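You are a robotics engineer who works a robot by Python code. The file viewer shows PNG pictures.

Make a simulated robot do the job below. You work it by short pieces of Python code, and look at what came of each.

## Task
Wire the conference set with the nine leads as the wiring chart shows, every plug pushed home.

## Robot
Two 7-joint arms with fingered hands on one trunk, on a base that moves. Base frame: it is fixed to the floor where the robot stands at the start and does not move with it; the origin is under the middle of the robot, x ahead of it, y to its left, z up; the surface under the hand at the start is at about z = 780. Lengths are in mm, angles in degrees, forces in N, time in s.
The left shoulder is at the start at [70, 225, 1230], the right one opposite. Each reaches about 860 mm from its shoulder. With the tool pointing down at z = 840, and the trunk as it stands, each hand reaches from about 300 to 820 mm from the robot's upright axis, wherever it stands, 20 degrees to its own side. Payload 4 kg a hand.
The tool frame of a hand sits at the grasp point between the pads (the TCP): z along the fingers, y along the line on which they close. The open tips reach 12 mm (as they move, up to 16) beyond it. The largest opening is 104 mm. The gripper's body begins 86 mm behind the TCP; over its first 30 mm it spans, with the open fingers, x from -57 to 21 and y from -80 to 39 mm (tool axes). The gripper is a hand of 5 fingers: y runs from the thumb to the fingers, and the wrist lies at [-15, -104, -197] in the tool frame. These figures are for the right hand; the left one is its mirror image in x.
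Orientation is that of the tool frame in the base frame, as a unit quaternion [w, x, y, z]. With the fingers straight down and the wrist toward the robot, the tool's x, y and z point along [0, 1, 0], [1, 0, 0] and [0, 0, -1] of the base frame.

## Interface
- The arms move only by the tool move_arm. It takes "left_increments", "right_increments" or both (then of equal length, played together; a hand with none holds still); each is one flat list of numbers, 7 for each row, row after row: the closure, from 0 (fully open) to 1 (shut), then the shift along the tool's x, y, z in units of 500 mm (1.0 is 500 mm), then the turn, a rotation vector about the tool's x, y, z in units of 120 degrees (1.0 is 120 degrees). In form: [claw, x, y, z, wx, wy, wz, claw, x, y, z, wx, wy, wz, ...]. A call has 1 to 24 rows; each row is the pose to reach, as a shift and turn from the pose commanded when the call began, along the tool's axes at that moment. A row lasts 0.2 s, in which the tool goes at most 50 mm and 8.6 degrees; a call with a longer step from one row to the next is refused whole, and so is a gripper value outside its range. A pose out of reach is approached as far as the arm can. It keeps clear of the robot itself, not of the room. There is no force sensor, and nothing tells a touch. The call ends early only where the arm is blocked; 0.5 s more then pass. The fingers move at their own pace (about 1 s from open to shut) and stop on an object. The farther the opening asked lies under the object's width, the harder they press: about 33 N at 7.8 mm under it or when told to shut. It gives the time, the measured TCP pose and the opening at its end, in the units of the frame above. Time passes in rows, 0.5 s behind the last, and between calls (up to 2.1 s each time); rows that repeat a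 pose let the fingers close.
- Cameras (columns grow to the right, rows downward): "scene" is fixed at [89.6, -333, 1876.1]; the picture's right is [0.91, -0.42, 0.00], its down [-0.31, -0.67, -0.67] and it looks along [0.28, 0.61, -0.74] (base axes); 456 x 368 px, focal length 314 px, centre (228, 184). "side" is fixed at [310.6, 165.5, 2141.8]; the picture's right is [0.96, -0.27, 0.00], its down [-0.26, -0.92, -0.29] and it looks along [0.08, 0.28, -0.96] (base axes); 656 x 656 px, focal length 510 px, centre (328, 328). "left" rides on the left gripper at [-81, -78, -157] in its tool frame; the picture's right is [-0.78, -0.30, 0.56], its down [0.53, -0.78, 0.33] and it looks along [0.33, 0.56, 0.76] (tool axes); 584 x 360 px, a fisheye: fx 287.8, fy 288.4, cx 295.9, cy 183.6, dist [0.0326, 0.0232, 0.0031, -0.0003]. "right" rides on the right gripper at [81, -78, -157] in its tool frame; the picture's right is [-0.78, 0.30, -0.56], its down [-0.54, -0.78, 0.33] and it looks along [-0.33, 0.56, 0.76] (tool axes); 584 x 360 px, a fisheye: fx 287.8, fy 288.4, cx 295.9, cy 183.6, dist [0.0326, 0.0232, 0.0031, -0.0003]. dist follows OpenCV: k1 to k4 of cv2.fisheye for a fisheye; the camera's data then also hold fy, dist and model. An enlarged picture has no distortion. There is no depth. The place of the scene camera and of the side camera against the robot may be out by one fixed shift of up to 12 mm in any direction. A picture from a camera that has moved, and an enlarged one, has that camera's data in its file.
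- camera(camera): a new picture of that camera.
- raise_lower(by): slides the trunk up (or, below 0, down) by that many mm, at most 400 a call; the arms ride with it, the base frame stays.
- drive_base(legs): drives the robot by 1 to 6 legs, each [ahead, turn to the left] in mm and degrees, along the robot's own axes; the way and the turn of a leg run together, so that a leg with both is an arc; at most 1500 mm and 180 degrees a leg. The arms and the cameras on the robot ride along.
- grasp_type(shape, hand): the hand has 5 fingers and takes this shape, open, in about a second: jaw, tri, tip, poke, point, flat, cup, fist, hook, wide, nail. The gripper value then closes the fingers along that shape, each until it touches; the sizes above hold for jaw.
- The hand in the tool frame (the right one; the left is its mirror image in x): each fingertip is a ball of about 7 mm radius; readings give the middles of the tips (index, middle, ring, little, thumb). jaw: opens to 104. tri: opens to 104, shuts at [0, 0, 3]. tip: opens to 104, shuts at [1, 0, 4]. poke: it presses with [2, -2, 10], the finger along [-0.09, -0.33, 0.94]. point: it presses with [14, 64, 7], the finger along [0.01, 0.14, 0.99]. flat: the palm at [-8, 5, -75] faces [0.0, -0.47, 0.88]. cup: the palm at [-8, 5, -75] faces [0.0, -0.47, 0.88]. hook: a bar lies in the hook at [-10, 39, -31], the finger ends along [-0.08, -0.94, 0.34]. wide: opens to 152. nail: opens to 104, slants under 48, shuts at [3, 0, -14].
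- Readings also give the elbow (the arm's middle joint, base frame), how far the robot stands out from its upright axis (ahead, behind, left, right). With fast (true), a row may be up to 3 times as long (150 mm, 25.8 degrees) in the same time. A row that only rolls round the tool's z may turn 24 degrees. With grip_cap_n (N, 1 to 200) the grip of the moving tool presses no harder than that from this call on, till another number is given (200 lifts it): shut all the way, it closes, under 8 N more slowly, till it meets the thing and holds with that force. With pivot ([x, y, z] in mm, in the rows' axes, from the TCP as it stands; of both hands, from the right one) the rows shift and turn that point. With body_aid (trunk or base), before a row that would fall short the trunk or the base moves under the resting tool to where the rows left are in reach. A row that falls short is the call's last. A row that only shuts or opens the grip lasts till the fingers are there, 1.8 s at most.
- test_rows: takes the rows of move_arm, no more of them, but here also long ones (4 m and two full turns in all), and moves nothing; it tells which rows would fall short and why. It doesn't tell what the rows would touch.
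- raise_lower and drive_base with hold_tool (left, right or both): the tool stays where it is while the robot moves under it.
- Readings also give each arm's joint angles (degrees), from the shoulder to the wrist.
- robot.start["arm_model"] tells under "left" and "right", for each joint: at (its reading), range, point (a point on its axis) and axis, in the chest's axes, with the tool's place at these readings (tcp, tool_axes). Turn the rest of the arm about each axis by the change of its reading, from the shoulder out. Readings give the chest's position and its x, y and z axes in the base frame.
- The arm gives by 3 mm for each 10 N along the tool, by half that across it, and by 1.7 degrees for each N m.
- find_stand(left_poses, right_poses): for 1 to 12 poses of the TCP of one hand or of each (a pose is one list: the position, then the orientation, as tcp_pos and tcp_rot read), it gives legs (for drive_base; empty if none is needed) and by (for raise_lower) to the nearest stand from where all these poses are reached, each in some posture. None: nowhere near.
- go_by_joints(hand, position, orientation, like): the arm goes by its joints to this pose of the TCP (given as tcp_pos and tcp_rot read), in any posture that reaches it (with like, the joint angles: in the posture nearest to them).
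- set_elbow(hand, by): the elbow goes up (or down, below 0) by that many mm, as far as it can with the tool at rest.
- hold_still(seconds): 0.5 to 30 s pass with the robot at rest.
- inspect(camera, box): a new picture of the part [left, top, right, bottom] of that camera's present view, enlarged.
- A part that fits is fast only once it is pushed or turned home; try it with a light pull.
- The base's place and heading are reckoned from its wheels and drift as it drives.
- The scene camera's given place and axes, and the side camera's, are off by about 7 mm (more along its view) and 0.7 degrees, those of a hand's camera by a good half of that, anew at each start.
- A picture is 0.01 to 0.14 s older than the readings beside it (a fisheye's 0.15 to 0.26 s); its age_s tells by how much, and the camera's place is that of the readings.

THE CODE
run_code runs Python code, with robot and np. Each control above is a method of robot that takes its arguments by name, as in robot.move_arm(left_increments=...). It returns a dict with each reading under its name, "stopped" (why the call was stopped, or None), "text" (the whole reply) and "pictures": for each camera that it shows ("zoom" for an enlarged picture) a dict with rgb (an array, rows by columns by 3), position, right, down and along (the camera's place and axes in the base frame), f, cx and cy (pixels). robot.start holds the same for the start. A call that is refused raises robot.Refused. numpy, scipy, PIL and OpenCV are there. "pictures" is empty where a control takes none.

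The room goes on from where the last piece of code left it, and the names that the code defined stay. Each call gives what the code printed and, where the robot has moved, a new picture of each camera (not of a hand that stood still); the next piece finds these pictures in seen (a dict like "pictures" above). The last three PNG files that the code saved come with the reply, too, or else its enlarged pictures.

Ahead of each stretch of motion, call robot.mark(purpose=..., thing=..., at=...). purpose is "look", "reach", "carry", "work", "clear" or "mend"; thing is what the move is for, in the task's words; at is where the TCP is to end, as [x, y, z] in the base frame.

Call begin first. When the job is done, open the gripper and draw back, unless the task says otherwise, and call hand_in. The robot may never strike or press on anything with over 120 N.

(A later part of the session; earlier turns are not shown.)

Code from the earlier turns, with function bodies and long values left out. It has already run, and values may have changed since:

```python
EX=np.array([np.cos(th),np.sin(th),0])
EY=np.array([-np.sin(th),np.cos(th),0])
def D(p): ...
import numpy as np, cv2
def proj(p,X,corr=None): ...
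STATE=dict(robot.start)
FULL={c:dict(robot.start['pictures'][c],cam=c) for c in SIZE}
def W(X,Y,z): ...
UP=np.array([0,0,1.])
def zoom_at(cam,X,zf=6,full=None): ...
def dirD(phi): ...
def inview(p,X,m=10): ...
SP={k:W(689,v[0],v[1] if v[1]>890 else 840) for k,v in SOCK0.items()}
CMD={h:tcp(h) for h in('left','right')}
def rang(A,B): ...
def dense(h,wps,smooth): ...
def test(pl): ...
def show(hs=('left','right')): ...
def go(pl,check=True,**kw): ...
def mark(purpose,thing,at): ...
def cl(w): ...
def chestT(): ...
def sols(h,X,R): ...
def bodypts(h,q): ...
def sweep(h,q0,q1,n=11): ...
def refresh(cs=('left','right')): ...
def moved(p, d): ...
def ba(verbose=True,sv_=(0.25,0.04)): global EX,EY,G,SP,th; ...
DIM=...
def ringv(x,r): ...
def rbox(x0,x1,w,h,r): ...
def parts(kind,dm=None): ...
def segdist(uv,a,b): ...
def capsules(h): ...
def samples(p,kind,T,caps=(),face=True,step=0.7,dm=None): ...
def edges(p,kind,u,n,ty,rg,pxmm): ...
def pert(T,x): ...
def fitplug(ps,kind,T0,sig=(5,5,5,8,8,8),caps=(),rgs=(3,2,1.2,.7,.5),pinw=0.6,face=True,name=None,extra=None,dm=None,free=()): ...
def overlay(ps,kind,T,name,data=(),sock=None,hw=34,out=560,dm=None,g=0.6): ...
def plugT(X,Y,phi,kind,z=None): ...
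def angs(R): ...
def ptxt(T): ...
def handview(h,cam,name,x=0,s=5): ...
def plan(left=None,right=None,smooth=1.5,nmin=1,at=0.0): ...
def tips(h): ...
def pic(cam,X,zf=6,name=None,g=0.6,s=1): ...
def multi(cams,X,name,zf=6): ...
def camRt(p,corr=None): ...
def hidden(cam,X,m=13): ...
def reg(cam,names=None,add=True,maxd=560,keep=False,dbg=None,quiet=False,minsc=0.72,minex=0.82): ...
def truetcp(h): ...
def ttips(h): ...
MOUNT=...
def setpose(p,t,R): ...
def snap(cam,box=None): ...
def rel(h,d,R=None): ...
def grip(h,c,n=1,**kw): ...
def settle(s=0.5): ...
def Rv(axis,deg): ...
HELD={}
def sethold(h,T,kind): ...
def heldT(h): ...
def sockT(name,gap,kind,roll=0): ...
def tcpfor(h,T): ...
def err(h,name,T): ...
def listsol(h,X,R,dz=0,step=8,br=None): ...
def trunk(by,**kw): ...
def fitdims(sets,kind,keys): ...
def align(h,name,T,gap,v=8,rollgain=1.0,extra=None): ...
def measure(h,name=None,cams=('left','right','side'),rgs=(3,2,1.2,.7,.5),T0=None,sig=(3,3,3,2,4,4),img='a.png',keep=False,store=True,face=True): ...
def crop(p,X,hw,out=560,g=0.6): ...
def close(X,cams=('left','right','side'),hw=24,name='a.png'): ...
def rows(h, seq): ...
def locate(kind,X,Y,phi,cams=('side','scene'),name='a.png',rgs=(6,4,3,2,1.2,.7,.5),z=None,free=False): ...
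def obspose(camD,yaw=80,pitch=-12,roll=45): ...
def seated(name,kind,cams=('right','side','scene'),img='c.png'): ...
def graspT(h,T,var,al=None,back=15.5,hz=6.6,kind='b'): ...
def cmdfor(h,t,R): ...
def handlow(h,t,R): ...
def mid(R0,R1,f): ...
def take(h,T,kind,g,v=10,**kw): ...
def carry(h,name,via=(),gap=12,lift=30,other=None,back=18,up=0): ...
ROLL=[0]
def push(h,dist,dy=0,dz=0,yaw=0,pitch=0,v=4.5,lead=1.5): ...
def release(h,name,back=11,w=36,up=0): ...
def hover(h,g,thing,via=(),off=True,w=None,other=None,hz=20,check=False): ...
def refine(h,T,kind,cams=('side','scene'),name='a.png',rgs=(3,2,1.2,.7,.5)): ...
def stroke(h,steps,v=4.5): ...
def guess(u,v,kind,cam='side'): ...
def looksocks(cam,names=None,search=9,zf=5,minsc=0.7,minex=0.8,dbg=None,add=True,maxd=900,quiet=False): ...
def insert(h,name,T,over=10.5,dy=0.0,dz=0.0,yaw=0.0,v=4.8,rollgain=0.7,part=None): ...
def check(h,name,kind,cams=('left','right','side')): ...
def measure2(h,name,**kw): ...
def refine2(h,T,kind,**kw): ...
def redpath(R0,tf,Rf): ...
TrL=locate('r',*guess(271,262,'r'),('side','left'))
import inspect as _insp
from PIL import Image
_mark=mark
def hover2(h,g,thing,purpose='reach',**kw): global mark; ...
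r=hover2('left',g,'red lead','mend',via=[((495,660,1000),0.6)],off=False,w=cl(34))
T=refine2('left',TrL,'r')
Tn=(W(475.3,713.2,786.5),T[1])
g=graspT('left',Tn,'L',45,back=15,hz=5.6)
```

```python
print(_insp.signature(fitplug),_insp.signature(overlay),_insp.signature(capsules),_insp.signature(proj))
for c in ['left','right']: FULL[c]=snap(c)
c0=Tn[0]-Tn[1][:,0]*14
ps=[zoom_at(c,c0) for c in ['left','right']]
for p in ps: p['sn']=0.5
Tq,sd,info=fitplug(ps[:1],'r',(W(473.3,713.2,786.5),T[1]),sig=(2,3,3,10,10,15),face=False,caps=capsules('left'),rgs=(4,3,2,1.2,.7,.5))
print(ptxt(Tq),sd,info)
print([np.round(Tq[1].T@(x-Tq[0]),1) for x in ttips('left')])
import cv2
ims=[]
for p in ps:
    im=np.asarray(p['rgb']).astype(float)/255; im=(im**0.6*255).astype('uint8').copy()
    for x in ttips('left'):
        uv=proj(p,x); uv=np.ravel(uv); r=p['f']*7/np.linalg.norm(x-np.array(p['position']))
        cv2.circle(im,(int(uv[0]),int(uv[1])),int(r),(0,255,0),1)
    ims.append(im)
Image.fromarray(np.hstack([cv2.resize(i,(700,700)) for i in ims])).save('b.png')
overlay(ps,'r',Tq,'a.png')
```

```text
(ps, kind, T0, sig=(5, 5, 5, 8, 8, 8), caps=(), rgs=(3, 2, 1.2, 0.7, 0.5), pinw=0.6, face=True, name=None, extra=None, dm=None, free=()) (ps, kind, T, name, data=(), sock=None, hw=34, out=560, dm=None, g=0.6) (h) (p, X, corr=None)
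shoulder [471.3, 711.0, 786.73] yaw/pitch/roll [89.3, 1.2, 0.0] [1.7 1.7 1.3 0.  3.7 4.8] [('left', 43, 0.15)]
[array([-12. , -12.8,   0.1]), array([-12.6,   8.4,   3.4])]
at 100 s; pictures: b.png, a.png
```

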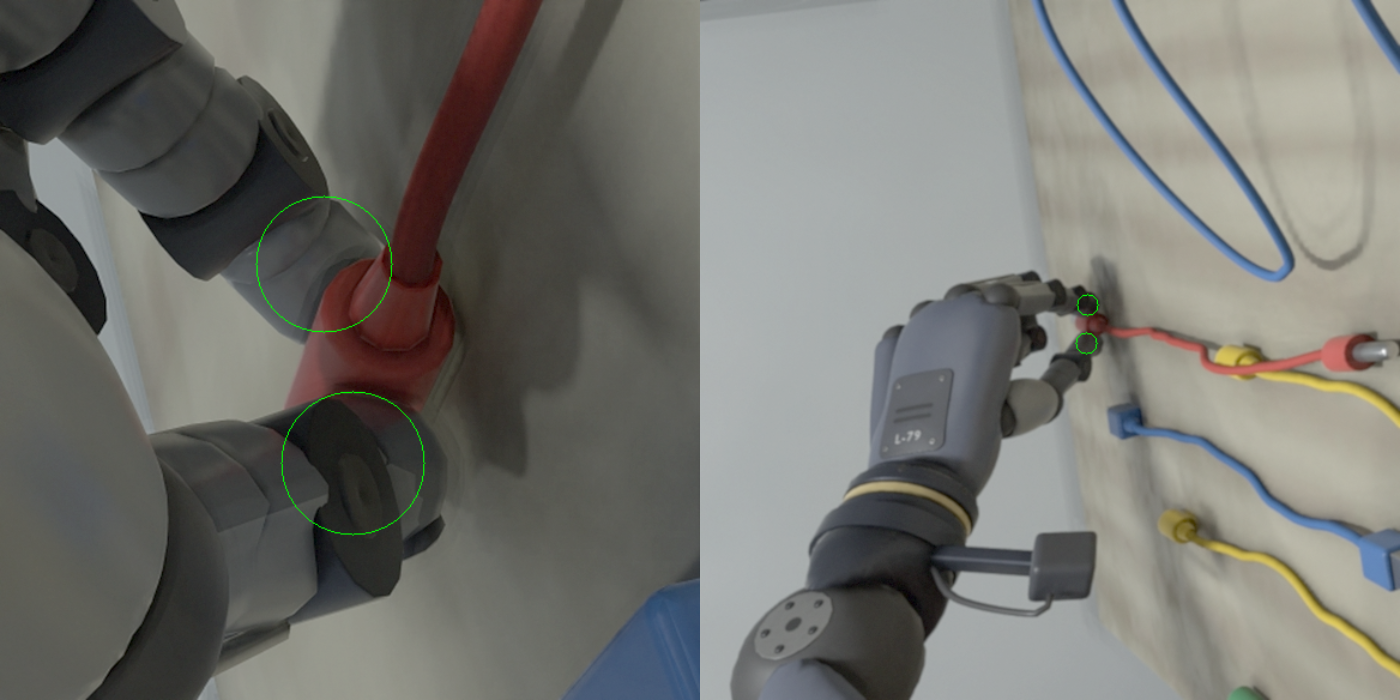

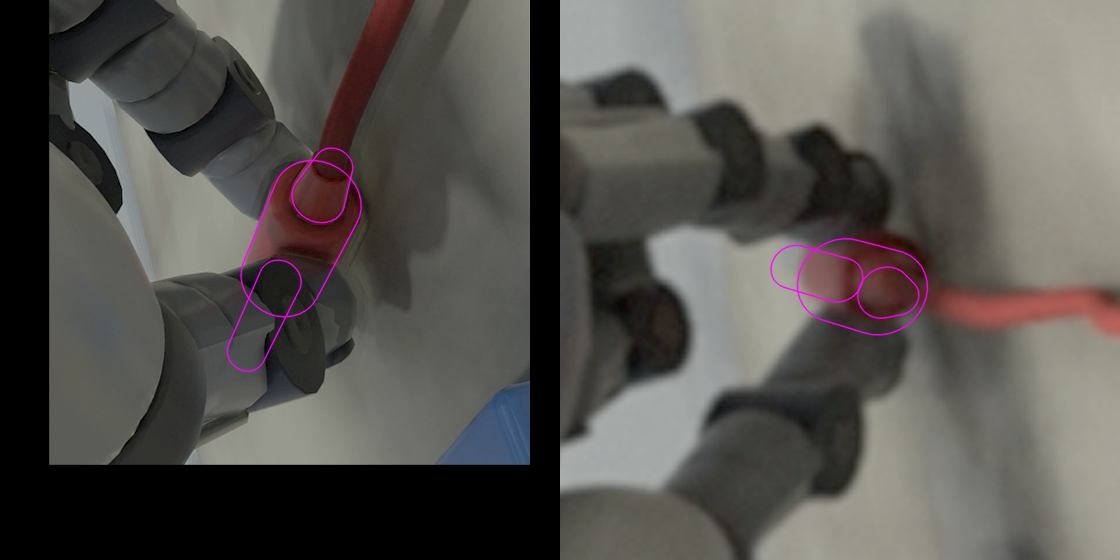

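```python
def ft(h): 
    f=np.array(STATE[h+'_fingertips']);return f[0],f[4],round(float(np.linalg.norm(f[0]-f[4])),1),STATE[h+'_gripper_width']
t0,R0=CMD['left']
mark('carry','red lead',t0+UP*45+EX*8+EY*5)
go(plan(left=[(t0+UP*10,R0,None,8),(t0+UP*45+EX*8+EY*5,R0,None,20)],smooth=1))
print(ft('left'));settle();print(ft('left'))
for c in ['left','right']: FULL[c]=snap(c)
Th=heldT('left')
c0=Th[0]-Th[1][:,0]*14
ps=[zoom_at(c,c0) for c in ['left','right']]
def tipsview(ps,h,name='b.png'):
    ims=[]
    for p in ps:
        im=np.asarray(p['rgb']).astype(float)/255; im=(im**0.6*255).astype('uint8').copy()
        for x in ttips(h):
            uv=proj(p,x); uv=np.ravel(uv); r=p['f']*7/np.linalg.norm(x-np.array(p['position']))
            cv2.circle(im,(int(uv[0]),int(uv[1])),int(r),(0,255,0),1)
        ims.append(im)
    Image.fromarray(np.hstack([cv2.resize(i,(700,700)) for i in ims])).save(name)
tipsview(ps,'left')
```

```text
left tcp [483.2 702.9 835.6] off cmd [-3.86, -0.14, -1.31] 0.20 deg w 1.6 q [-11, 19, 68, 79, 34, -37, -77] elb [205 314 988] chest z 1289.4 t 101.0
(array([-1.1,  8. ,  5.3]), array([  0.3, -13.8,   2.1]), 22.1, 1.6)
(array([-1.1,  8. ,  5.3]), array([  0.3, -13.8,   2.1]), 22.1, 1.6)
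at 102 s; pictures: scene, left, side, b.png
```

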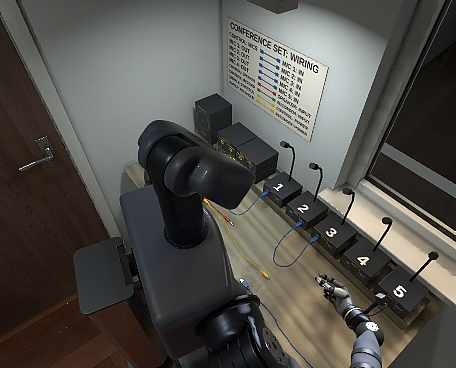

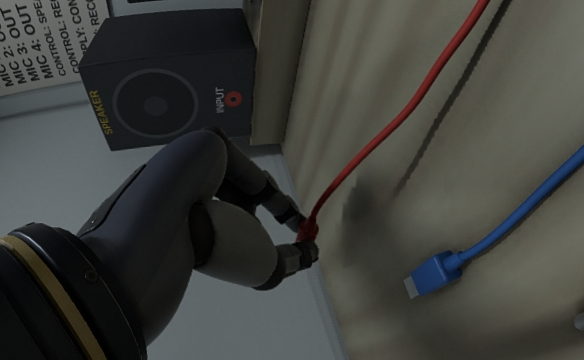

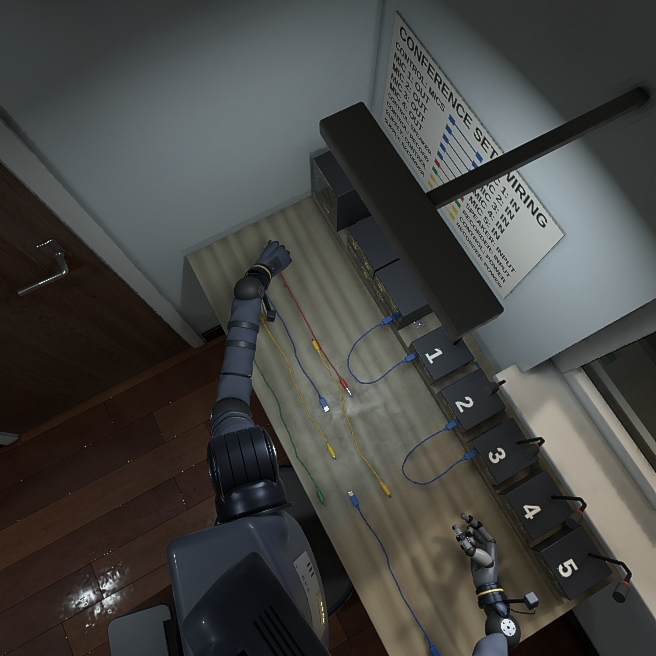

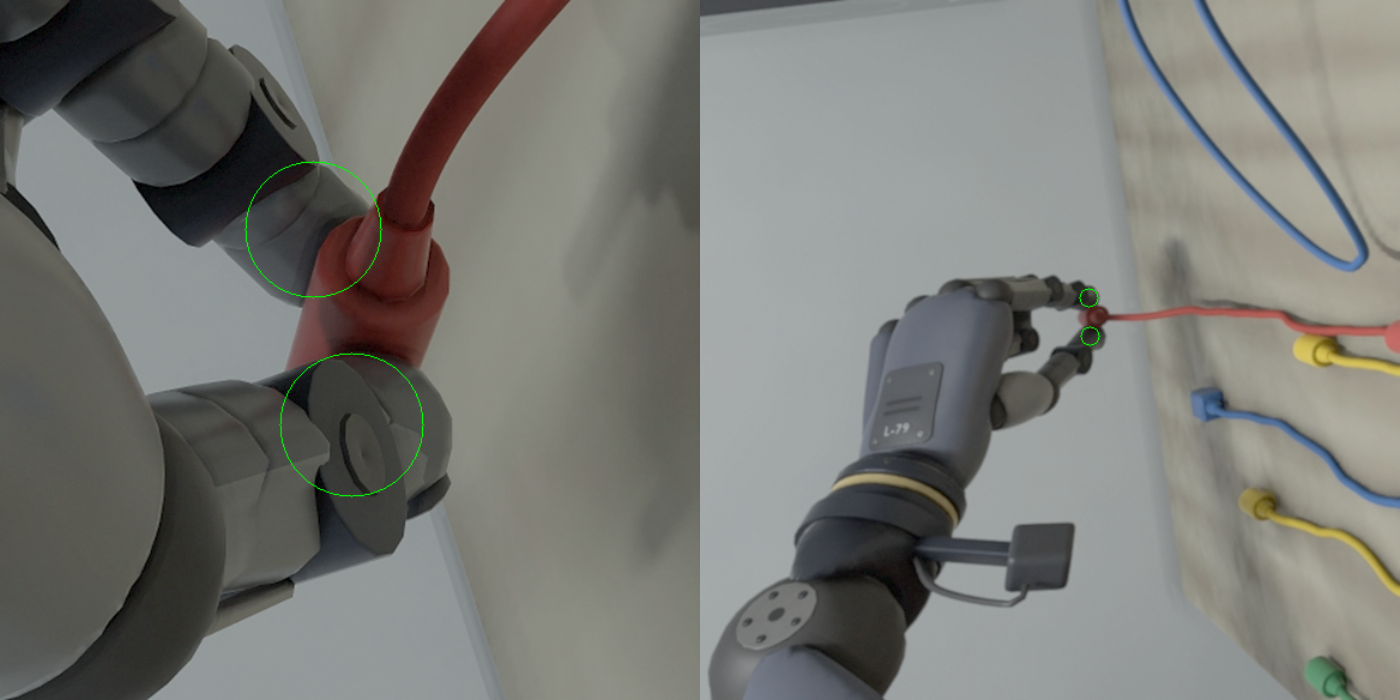

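```python
p0=zoom_at('left',c0); 
robot.hold_still(seconds=2.0)
p1=zoom_at('left',c0)
A=np.asarray(p0['rgb']).astype(float);B=np.asarray(p1['rgb']).astype(float)
def redm(I): return np.clip((I[...,0]-I[...,1])/ (I[...,0]+20),0,1)
for I in (np.asarray(ps[0]['rgb']).astype(float),A,B):
    m=redm(I)>0.25; m[:170]=0
    ys,xs=np.nonzero(m);print(len(xs),xs.mean().round(2),ys.mean().round(2))
print(p0['f'],np.linalg.norm(c0-np.array(p0['position'])))
for p in [p1]: p['sn']=0.5
pr=zoom_at('right',c0);pr['sn']=0.5
Tq,sd,info=fitplug([p1],'r',Th,sig=(3,3,3,10,10,15),face=False,caps=capsules('left'),rgs=(4,3,2,1.2,.7,.5))
print(ptxt(Tq),sd,info)
print([np.round(Tq[1].T@(x-Tq[0]),1) for x in ttips('left')])
overlay([p1,pr],'r',Tq,'a.png')
```

```text
12976 312.62 239.06
12962 312.67 239.05
12948 312.67 239.02
1633.9 195.12437568520838
shoulder [476.48, 713.61, 829.64] yaw/pitch/roll [93.9, 0.3, -0.0] [1.9 1.9 1.3 0.  3.7 5.8] [('left', 41, 0.1)]
[array([ -9.7, -14.8,  -0.1]), array([-9.9,  7.2,  2.5])]
at 104 s; pictures: scene, side, a.png
```

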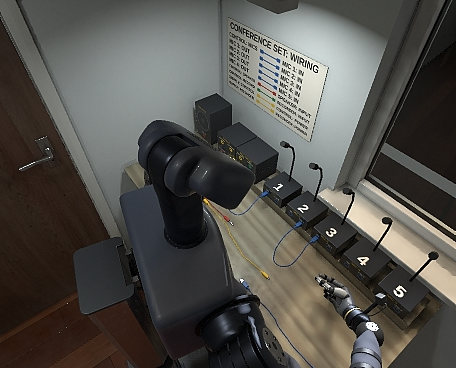

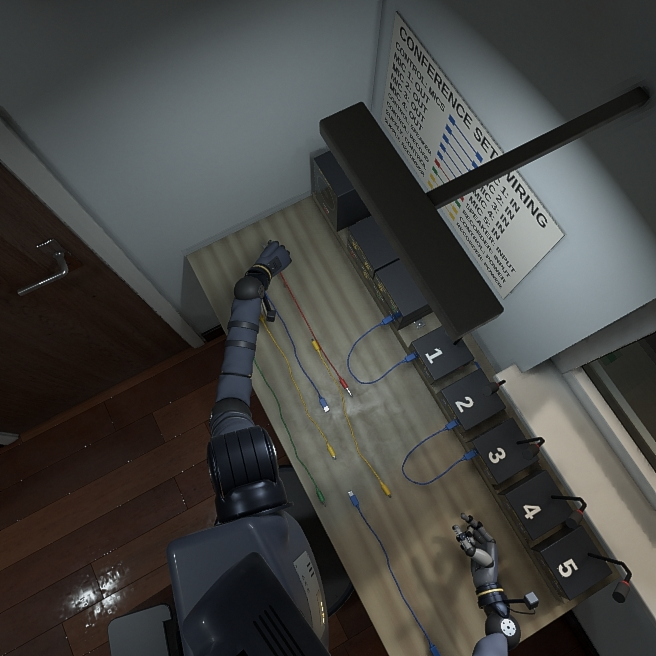

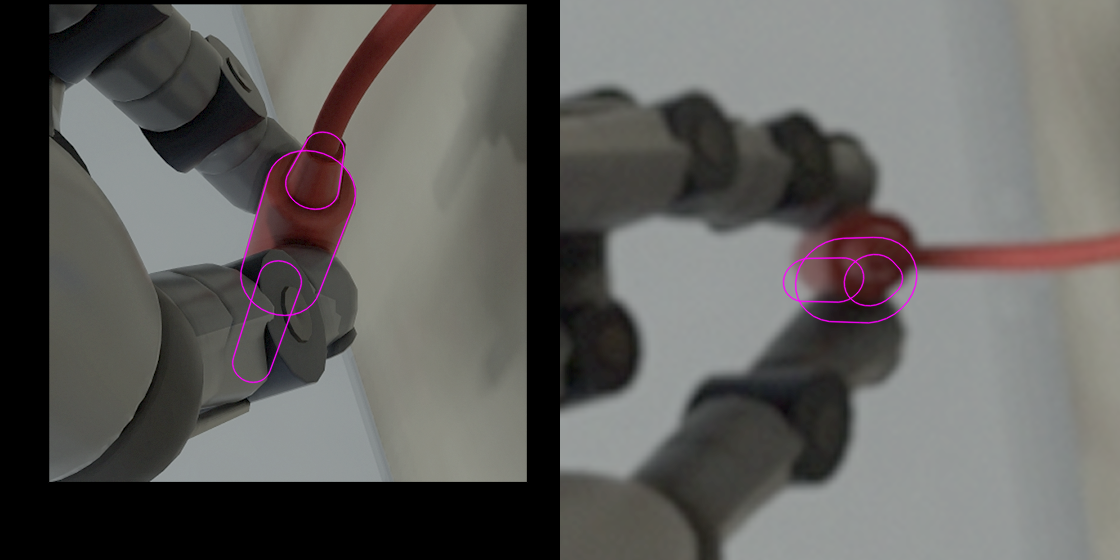

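```python
# held estimate: plug axis midway between the tips
Tf=(W(479.3,718.3,828.3),np.array([dirD(93),np.cross(UP,dirD(93)),UP]).T)
print([np.round(Tf[1].T@(x-Tf[0]),1) for x in ttips('left')])
sethold('left',Tf,'r')
print(ROLL)
Ts=sockT('spk',12,'r',ROLL[0]);tg=cmdfor('left',*tcpfor('left',Ts));t0,R0=CMD['left']
print(D(Ts[0]),D(tg[0]),handlow('left',*tg))
wp=[(W(510,720,950),mid(R0,tg[1],.2)),(W(555,738,1110),mid(R0,tg[1],.55),None,30),(W(585,740,980),mid(R0,tg[1],.85),None,32),(tg[0]-EX*18+UP*10,tg[1],None,30),(*tg,None,14)]
pl=plan(left=wp)
print(len(pl['left'][0]),test(pl))
for t,R in pl['left'][0][::3]: print(np.round(D(t)),handlow('left',t,R))
```

```text
[array([-14. , -11.8,   1.2]), array([-14.5,  10.1,   3.8])]
[80]
[636.7 739.6 853.2] [623.2 734.8 853.7] {'cam': [445, 695, 954], 'wrist': [498, 610, 990], 'idxPIP': [596, 709, 822], 'littleDIP': [624, 678, 865]}
20 True
[490. 705. 850.] {'cam': [402, 523, 903], 'wrist': [382, 574, 995], 'idxPIP': [526, 678, 868], 'littleDIP': [489, 704, 907]}
[512. 721. 956.] {'cam': [390, 556, 996], 'wrist': [401, 588, 1097], 'idxPIP': [542, 683, 960], 'littleDIP': [521, 707, 1011]}
[ 536.  730. 1043.] {'cam': [385, 592, 1082], 'wrist': [422, 597, 1182], 'idxPIP': [556, 687, 1033], 'littleDIP': [552, 703, 1091]}
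[ 559.  738. 1091.] {'cam': [386, 632, 1140], 'wrist': [441, 607, 1227], 'idxPIP': [564, 694, 1069], 'littleDIP': [576, 698, 1128]}
[ 579.  740. 1005.] {'cam': [396, 668, 1075], 'wrist': [457, 611, 1141], 'idxPIP': [568, 702, 976], 'littleDIP': [591, 688, 1030]}
[596. 737. 918.] {'cam': [414, 687, 1007], 'wrist': [472, 611, 1054], 'idxPIP': [574, 707, 886], 'littleDIP': [601, 681, 933]}
[619. 735. 856.] {'cam': [441, 695, 956], 'wrist': [494, 610, 993], 'idxPIP': [592, 709, 824], 'littleDIP': [620, 678, 867]}
at 104 s; pictures: scene, side
```

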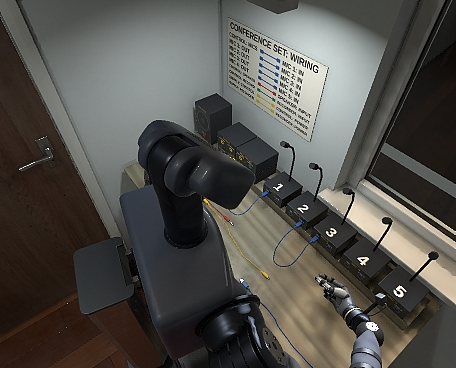

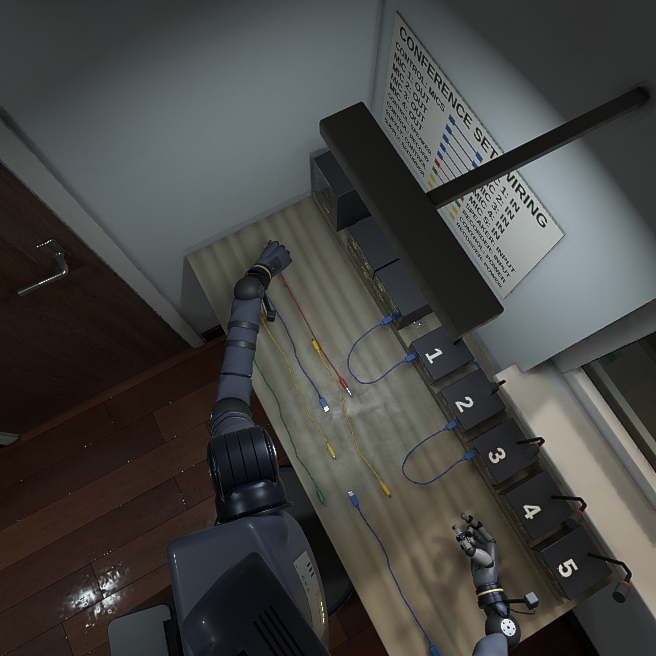

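```python
wp[1]=(W(555,738,1130),mid(R0,tg[1],.55),None,30)
mark('carry','red lead',tg[0])
go(plan(left=wp))
print(ft('left'))
T,ps=measure2('left','spk')
```

```text
left tcp [619.8 733.5 852.8] off cmd [-3.42, -1.34, -0.89] 0.30 deg w 1.2 q [-16, 55, 19, 54, 48, -28, -150] elb [ 251  453 1102] chest z 1288.7 t 108.1
(array([-1.1,  8. ,  5.3]), array([  0.3, -13.8,   2.1]), 22.1, 1.2)
left 0 [0.0, -0.0, 0.0, 0.0, 0.0, 0.0] | right 8 [-0.49, -0.86, 0.88, -0.04, 0.16, -0.09] | 
tip off socket (X,Y,z) [-11.39, 1.78, 0.57]  yaw/pitch/roll [0.8, -1.7, 79.7] sd [0.2, 0.3, 0.3, 0.0, 0.7, 0.7] [('left', 39, 0.14), ('right', 111, 0.04), ('side', 127, 0.14)] [[-0.5, 0.3, 0.5], [-0.0, -0.0, -0.1], [0.0, -0.0, 0.0]]
moved in hand [0.2, 0.1, -1.9] [0.0, 0.7, -1.6] tips in plug [[-14.2, -11.3, 3.6], [-15.1, 9.5, 5.5]]
at 110 s; pictures: scene, left, side, a.png
```

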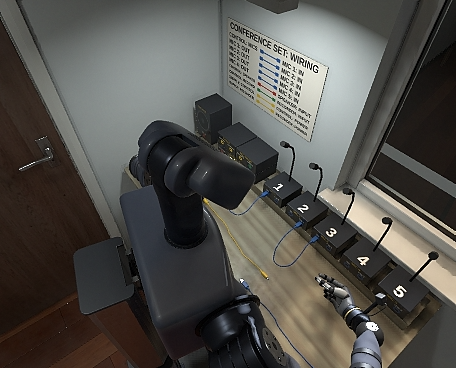

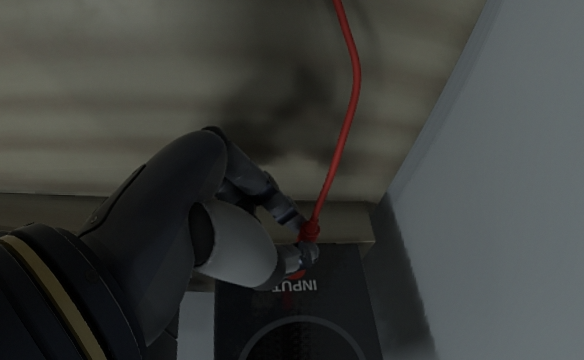

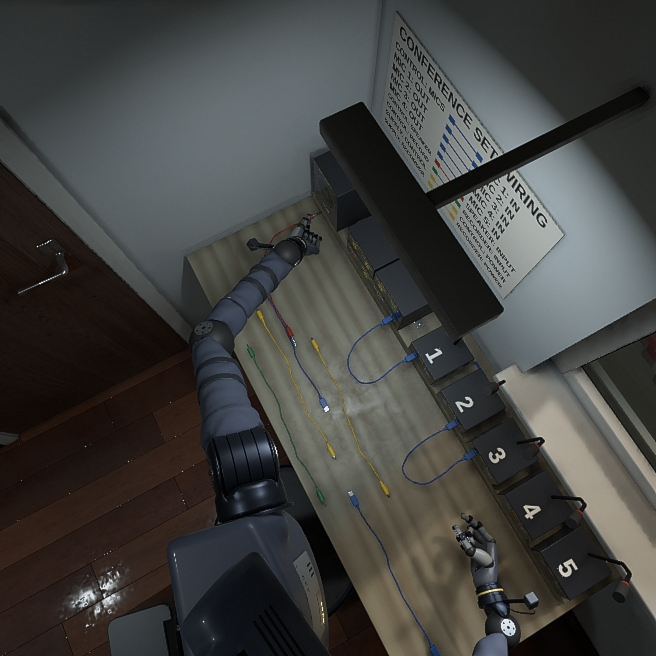

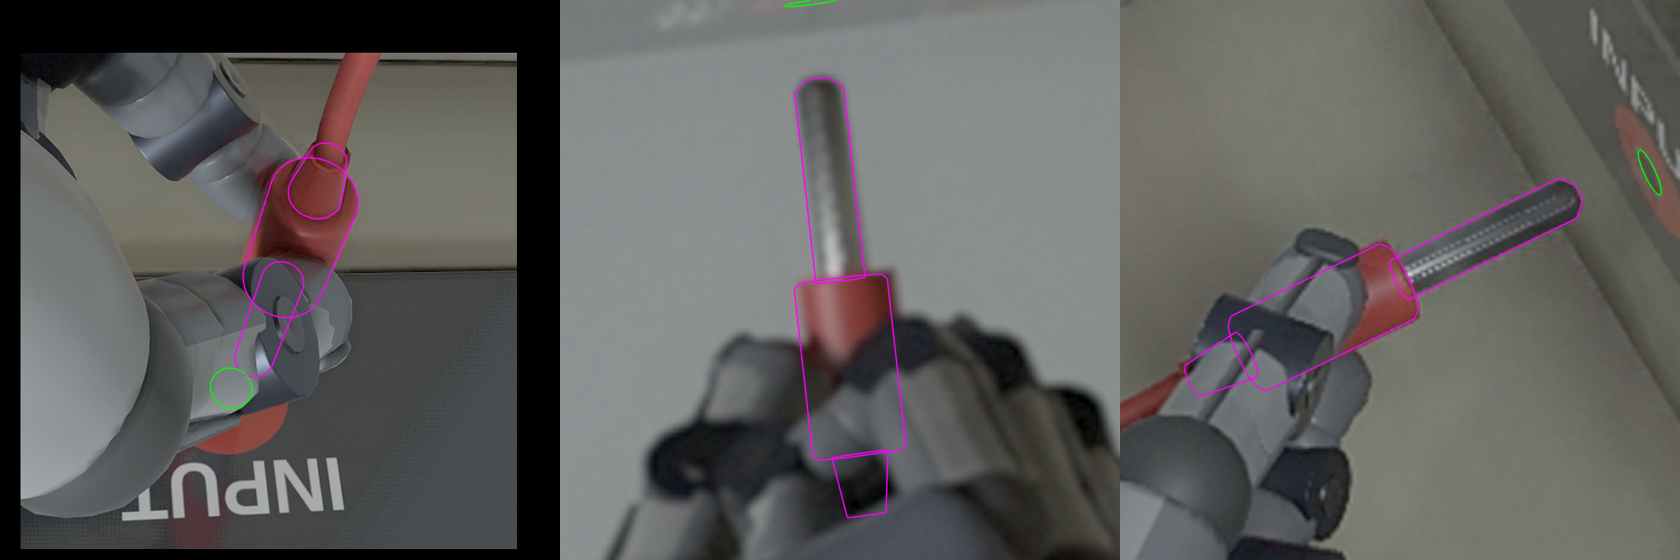

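```python
from scipy.spatial.transform import Rotation as Rot
print(DIM)
def pinlen(k): return {'r':30.0,'g':14.0,'y':9.5,'b':13.2}[k]
def aim(h,name,T,depth,dy=0,dz=0,gain=1.0):
    k=HELD[h][2];a=T[1][:,0];tip=T[0]+a*pinlen(k)
    ax=np.cross(a,EX);Q=Rot.from_rotvec(ax/np.linalg.norm(ax)*np.arcsin(np.linalg.norm(ax))*gain).as_matrix()
    t0,R0=CMD[h];tgt=SP[name]+EX*depth+EY*dy+UP*dz
    return tgt+Q@(t0-tip),Q@R0
def enter(h,name,T,depth,dy=0,dz=0,v=5,**kw):
    gap=-D(T[0]+T[1][:,0]*pinlen(HELD[h][2])-SP[name])[0]
    wp=[(*aim(h,name,T,-max(gap-5,3.5),dy,dz),None,3.5),(*aim(h,name,T,depth,dy,dz),None,v)]
    mark('work',{'r':'red lead','g':'green lead','y':'yellow lead','b':'blue lead'}[HELD[h][2]],wp[-1][0])
    return go(plan(**{h:wp},smooth=1),**kw)
print(D(SP['spk']),D(np.zeros(3)))
enter('left','spk',T,8)
print(ft('left'))
T,ps=measure2('left','spk')
```

```text
{'b': {'L': 25.7, 'w': 14.35, 'h': 11.7, 'pl': 13.2, 'pw': 11.8, 'ph': 7.6, 'ch': 1.9, 'cr': 1.0, 'b0': 3.64, 'b1': 2.6}, 'y': {'L': 26, 'd': 12, 'pl': 9.5, 'pd': 5.5, 'ch': 1.3, 'b0': 3.6, 'b1': 2.5}, 'g': {'L': 26, 'd': 12, 'pl': 14, 'pd': 3.5, 'ch': 1.0, 'b0': 3.6, 'b1': 2.5}, 'r': {'L': 26, 'd': 12, 'pl': 30, 'pd': 6.35, 'ch': 1.6, 'b0': 3.6, 'b1': 2.5}}
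[678.7 739.6 853.2] [0. 0. 0.]
left tcp [638.8 732.9 851.1] off cmd [-3.71, -0.78, -0.69] 0.37 deg w 1.1 q [-11, 56, 13, 49, 53, -24, -154] elb [ 270  453 1107] chest z 1288.3 t 111.0
(array([-0.8,  6.9,  4.6]), array([  0.3, -13.8,   2.1]), 20.9, 1.1)
left 0 [-0.0, -0.0, 0.0, 0.0, 0.0, 0.0] | right 8 [-0.47, -0.81, 0.92, -0.04, 0.17, -0.09] | 
tip off socket (X,Y,z) [8.1, 0.72, -0.44]  yaw/pitch/roll [-0.0, -0.1, 79.8] sd [0.2, 0.3, 0.3, 0.0, 0.9, 0.9] [('left', 37, 0.14), ('right', 82, 0.04), ('side', 95, 0.08)] [[-0.4, 0.2, 0.5], [-0.1, -0.0, -0.1], [0.0, -0.0, 0.0]]
moved in hand [0.7, -0.3, -0.3] [0.0, 0.1, 0.2] tips in plug [[-14.9, -10.9, 3.9], [-15.7, 9.9, 5.7]]
at 112 s; pictures: scene, left, side, a.png
```

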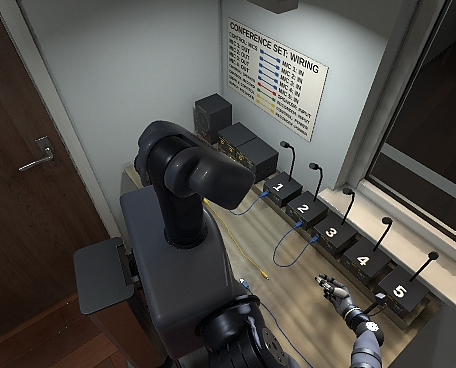

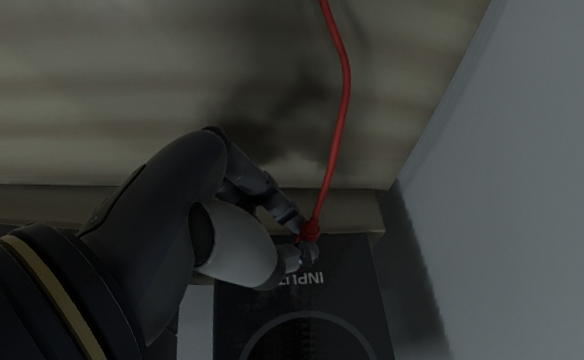

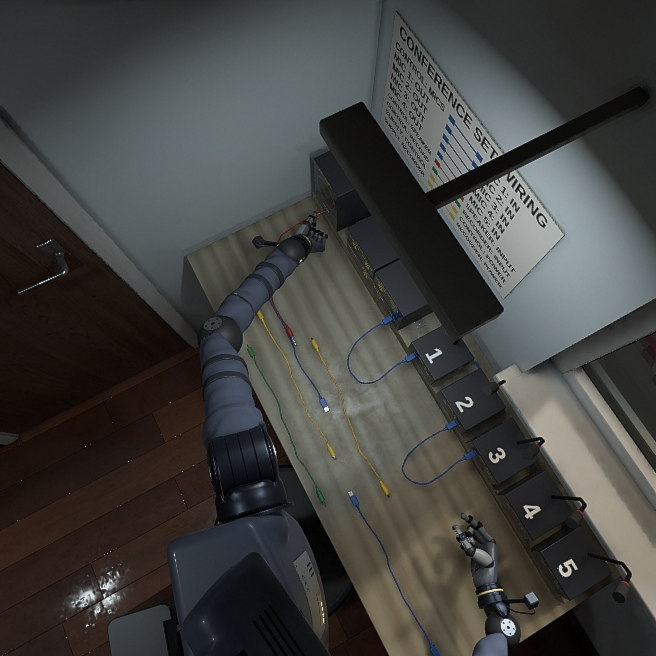

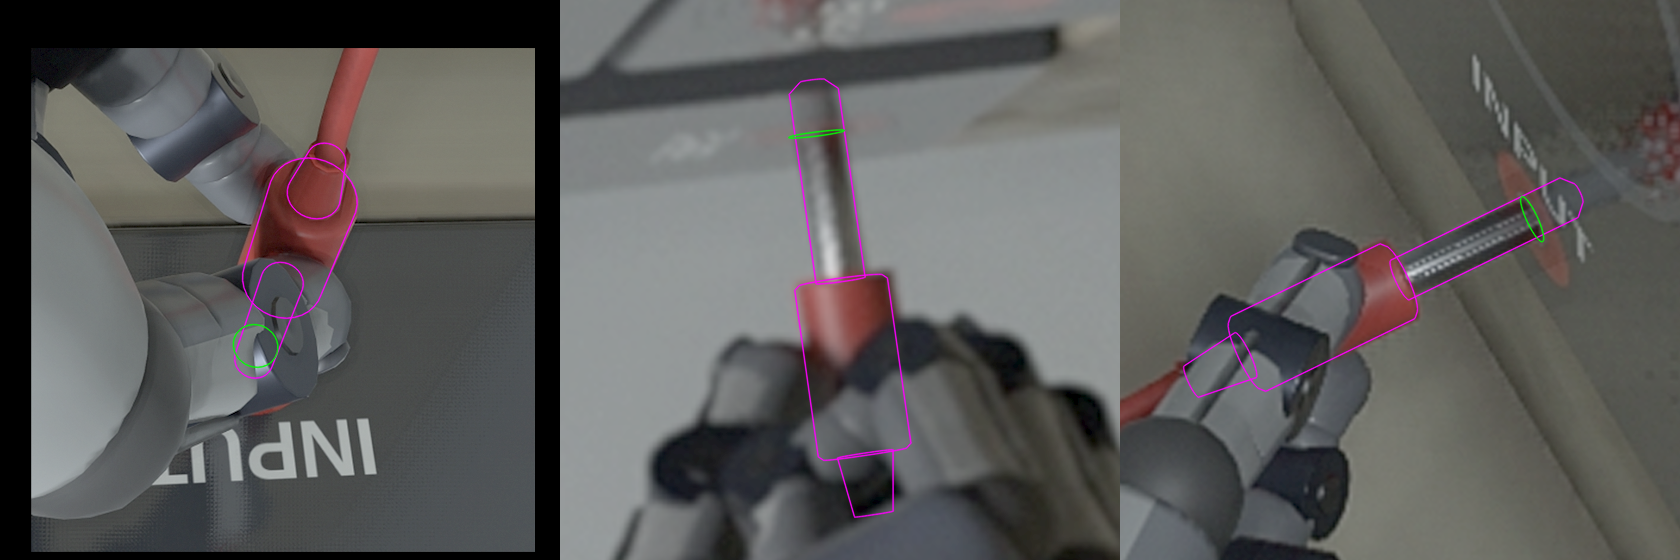

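```python
mark('work','red lead',CMD['left'][0]+EX*30)
t0,R0=CMD['left']
go(plan(left=[(t0+EX*18,R0,None,7),(t0+EX*30,R0,None,4)],smooth=1))
print(ft('left'))
T,ps=measure2('left','spk')
```

```text
left tcp [667.4 728.7 853.1] off cmd [-5.13, -4.99, 1.31] 0.47 deg w 0.2 q [-1, 56, 7, 42, 55, -24, -159] elb [ 303  442 1103] chest z 1288.4 t 113.4
(array([-1.9,  4.7,  3.6]), array([ 1.8, -6. ,  2. ]), 11.4, 0.2)
left 0 [-0.0, -0.0, 0.0, 0.0, 0.0, 0.0] | right 5 [-0.61, -0.72, 1.19, 0.08, 0.1, 0.01] | 
tip off socket (X,Y,z) [31.72, -1.49, 4.6]  yaw/pitch/roll [-0.6, 0.2, 79.8] sd [2.0, 1.5, 1.2, 0.0, 2.5, 3.1] [('left', 23, 0.14), ('side', 20, 0.05)] [[-0.3, 0.0, 0.1], [0.0, 0.0, 0.0], [-0.0, 0.0, -0.0]]
moved in hand [-4.9, 0.9, -0.7] [-0.0, -0.2, -0.2] tips in plug [[-12.2, -6.6, 4.4], [-10.4, -0.8, 7.4]]
at 114 s; pictures: scene, left, side, a.png
```

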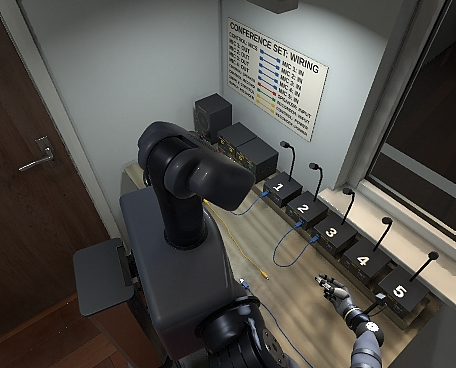

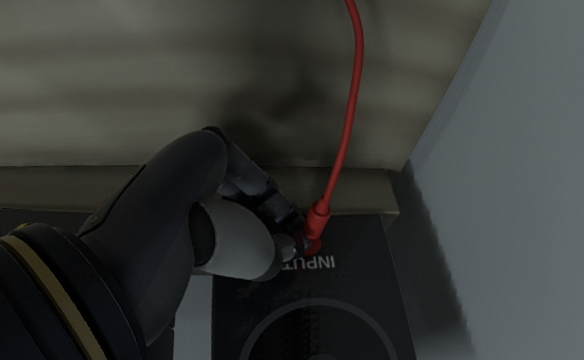

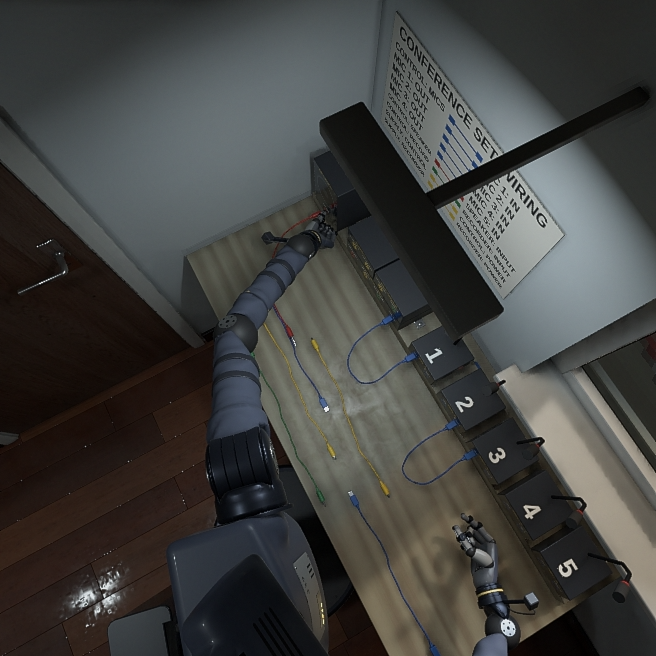

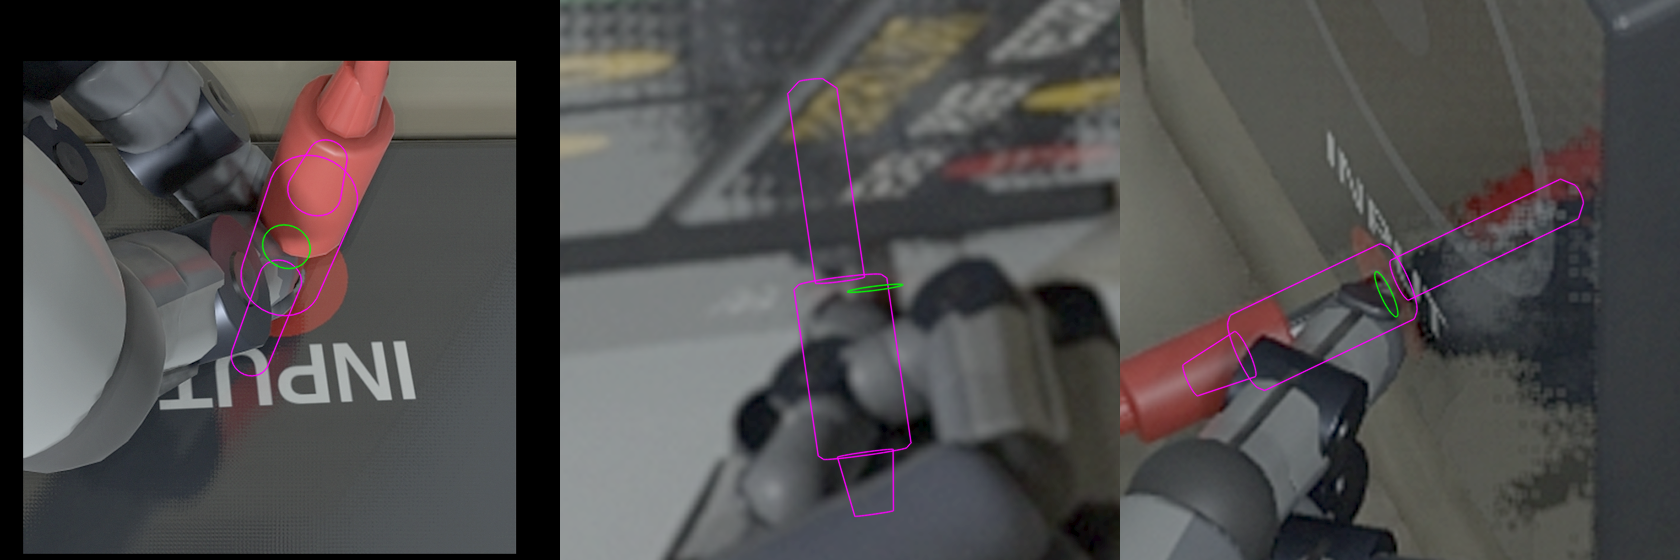

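```python
for c in ['left','right','side']: FULL[c]=snap(c)
T0=(SP['spk']-EX*18,np.array([EX,EY,UP]).T);c0=T0[0]-EX*8
ps=[zoom_at(c,c0) for c in ['left','side']]
for p in ps: p['sn']=0.4 if p['cam'] in MOUNT else 0.15
Tp,sd,info=fitplug(ps,'r',T0,sig=(5,2,2,3,6,6),caps=capsules('left'),rgs=(6,4,3,2,1.2,.7,.5))
print(ptxt(Tp),D(Tp[0]-SP['spk']),D(Tp[0]+Tp[1][:,0]*18-SP['spk']),sd,info)
overlay(ps+[zoom_at('right',c0)],'r',Tp,'a.png',sock=SP['spk'])
print([np.round(D(x-SP['spk']),1) for x in ttips('left')])
print(handlow('left',*truetcp('left')))
```

```text
shoulder [661.17, 738.5, 857.86] yaw/pitch/roll [-2.6, 1.2, 0.0] [-17.5  -1.1   4.7] [ 0.5 -1.9  5.1] [0.3 0.3 0.5 0.  0.8 0.5] [('left', 92, 0.24), ('side', 86, 0.08)]
[array([-10.5,  -6.6,  -1.3]), array([-8.7, -8.5,  4.9])]
{'cam': [485, 693, 948], 'wrist': [536, 607, 987], 'idxPIP': [641, 704, 821], 'littleDIP': [667, 672, 866]}
at 114 s; pictures: a.png
```

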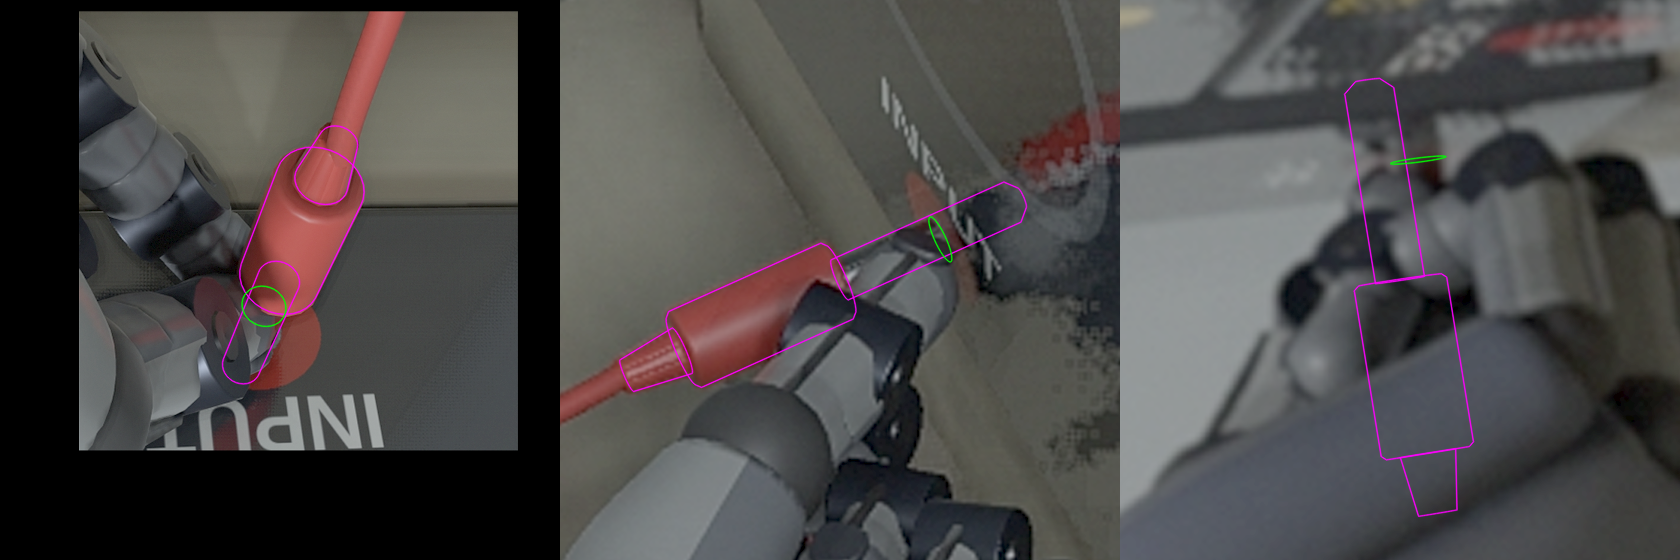

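```python
t0,R0=CMD['left']
tb=t0+EX*-43+EY*4.9+UP*2.0
mark('mend','red lead',tb)
wp=[(t0-EX*2-EY*5,R0,cl(26)),(t0-EX*3-EY*6,R0,cl(26)),(t0-EX*4-EY*6,R0,cl(26)),(t0-EX*14-EY*5+UP,R0,cl(26)),(t0-EX*28-EY*1+UP*2,R0,cl(26)),(tb+EX*3-EY*1,R0,cl(26)),(tb,R0,cl(26))]
pl={'left':([(a,b) for a,b,c in wp],np.array([c for a,b,c in wp]))}
print(plan(left=[(tb,R0,cl(26))]).keys())
go(pl)
settle();print(ft('left'))
for c in ['left','right','side']: FULL[c]=snap(c)
T0=(SP['spk']-EX*16,np.array([EX,EY,UP]).T);c0=T0[0]-EX*18
ps=[zoom_at(c,c0) for c in ['left','side','right']]
for p in ps: p['sn']=0.4 if p['cam'] in MOUNT else 0.15
Tp,sd,info=fitplug(ps,'r',T0,sig=(5,2,2,3,6,6),caps=capsules('left'),rgs=(4,3,2,1.2,.7,.5))
print(ptxt(Tp),D(Tp[0]-SP['spk']),sd,info)
overlay(ps,'r',Tp,'a.png',sock=SP['spk'])
print([np.round(Tp[1].T@(x-Tp[0]),1) for x in ttips('left')])
```

```text
dict_keys(['left'])
left tcp [625.7 737.5 854.2] off cmd [-3.82, -1.08, 0.41] 0.38 deg w 25.8 q [-16, 57, 14, 52, 56, -23, -153] elb [ 259  457 1115] chest z 1288.9 t 115.6
(array([ 0.1, 19.6,  4.6]), array([  0.4, -21.3,   3.1]), 40.9, 25.8)
shoulder [662.87, 740.74, 852.13] yaw/pitch/roll [-0.4, -0.5, -0.0] [-15.8   1.1  -1. ] [0.2 0.3 0.4 0.  0.6 0.5] [('left', 33, 0.26), ('side', 146, 0.09), ('right', 122, 0.06)]
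[array([-33.3,  -4.3, -18.3]), array([-34.4,   2.9,  22. ])]
at 116 s; pictures: scene, left, side, a.png
```

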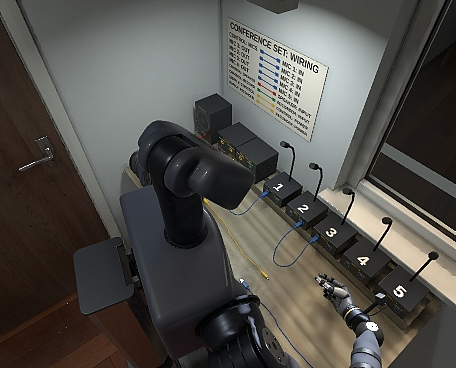

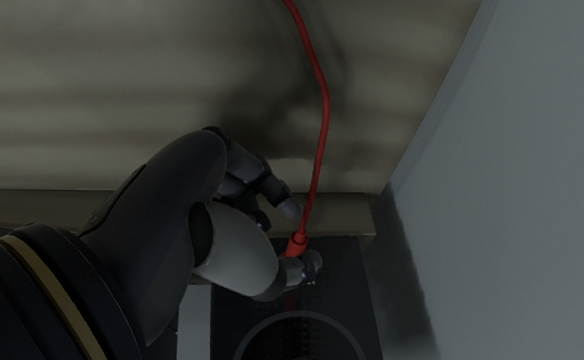

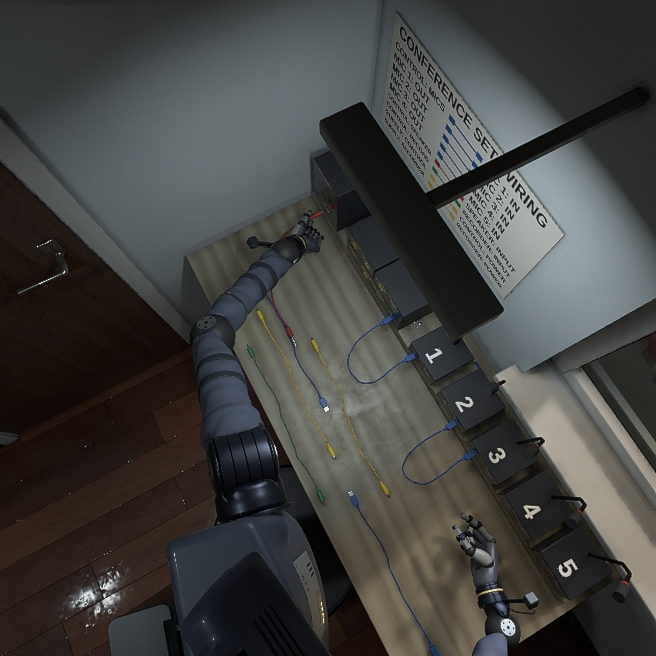

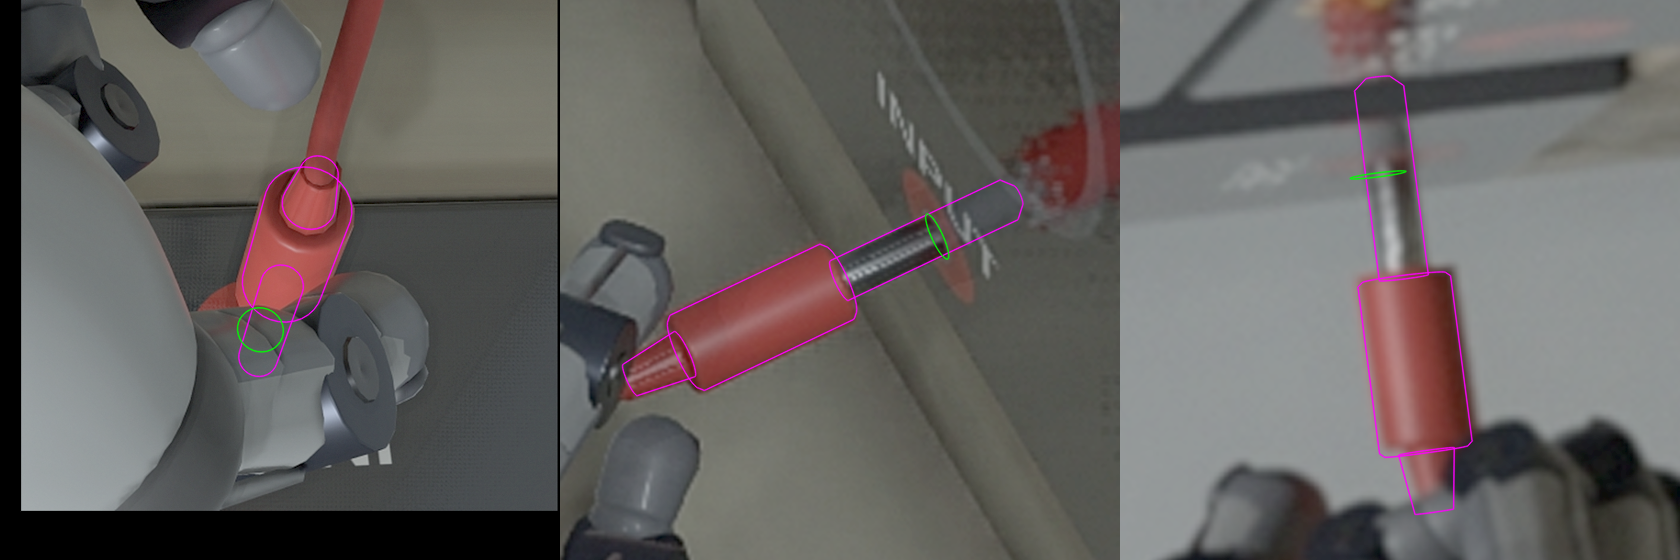

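```python
t0,R0=CMD['left']
t1=t0+EX*2+EY*0.3
mark('work','red lead',t1+EX*18)
wp=[(t1,R0,cl(10)),(t1,R0,cl(10)),(t1,R0,1.0)]+[(t1+EX*d,R0,1.0) for d in (2,6,10,14,17)]
def P(h,wp): return {h:([(a,b) for a,b,c in wp],np.array([c for a,b,c in wp]))}
go(P('left',wp),grip_cap_n=20)
settle();print(ft('left'))
def depth(name,k,h='left',d0=5,cams=('left','side','right'),img='a.png'):
    for c in cams: FULL[c]=snap(c)
    T0=(SP[name]-EX*d0,np.array([EX,EY,UP]).T);c0=T0[0]-EX*14
    ps=[zoom_at(c,c0) for c in cams if inview(FULL[c],c0,4)]
    for p in ps: p['sn']=0.4 if p['cam'] in MOUNT else 0.15
    Tp,sd,info=fitplug(ps,k,T0,sig=(5,1,1,3,4,4),caps=capsules('left')+capsules('right'),rgs=(6,4,3,2,1.2,.7,.5))
    print('shoulder off',np.round(D(Tp[0]-SP[name]),2),np.round(angs(Tp[1]),1),'sd',sd[0],info)
    overlay(ps,k,Tp,img,sock=SP[name])
    print('tips',[np.round(Tp[1].T@(x-Tp[0]),1) for x in ttips(h)]);return Tp
Tp=depth('spk','r',d0=6)
```

```text
left tcp [638.9 742.8 851.6] off cmd [-9.62, 3.94, -2.19] 0.40 deg w 4.2 q [-9, 57, 10, 47, 57, -23, -156] elb [ 273  456 1111] chest z 1289.0 t 118.8
(array([-1.8,  1.8,  2.2]), array([-4.3, -6.2,  1.1]), 8.5, 5.1)
shoulder off [-9.7 -1.3  1.6] [ 2.8 -0.8  0. ] sd 0.24778599410894245 [('side', 121, 0.09), ('right', 82, 0.11)]
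tips [array([-28.6,   7.6,  -6.2]), array([-31. ,  10.4,   1.4])]
at 120 s; pictures: scene, left, side, a.png
```

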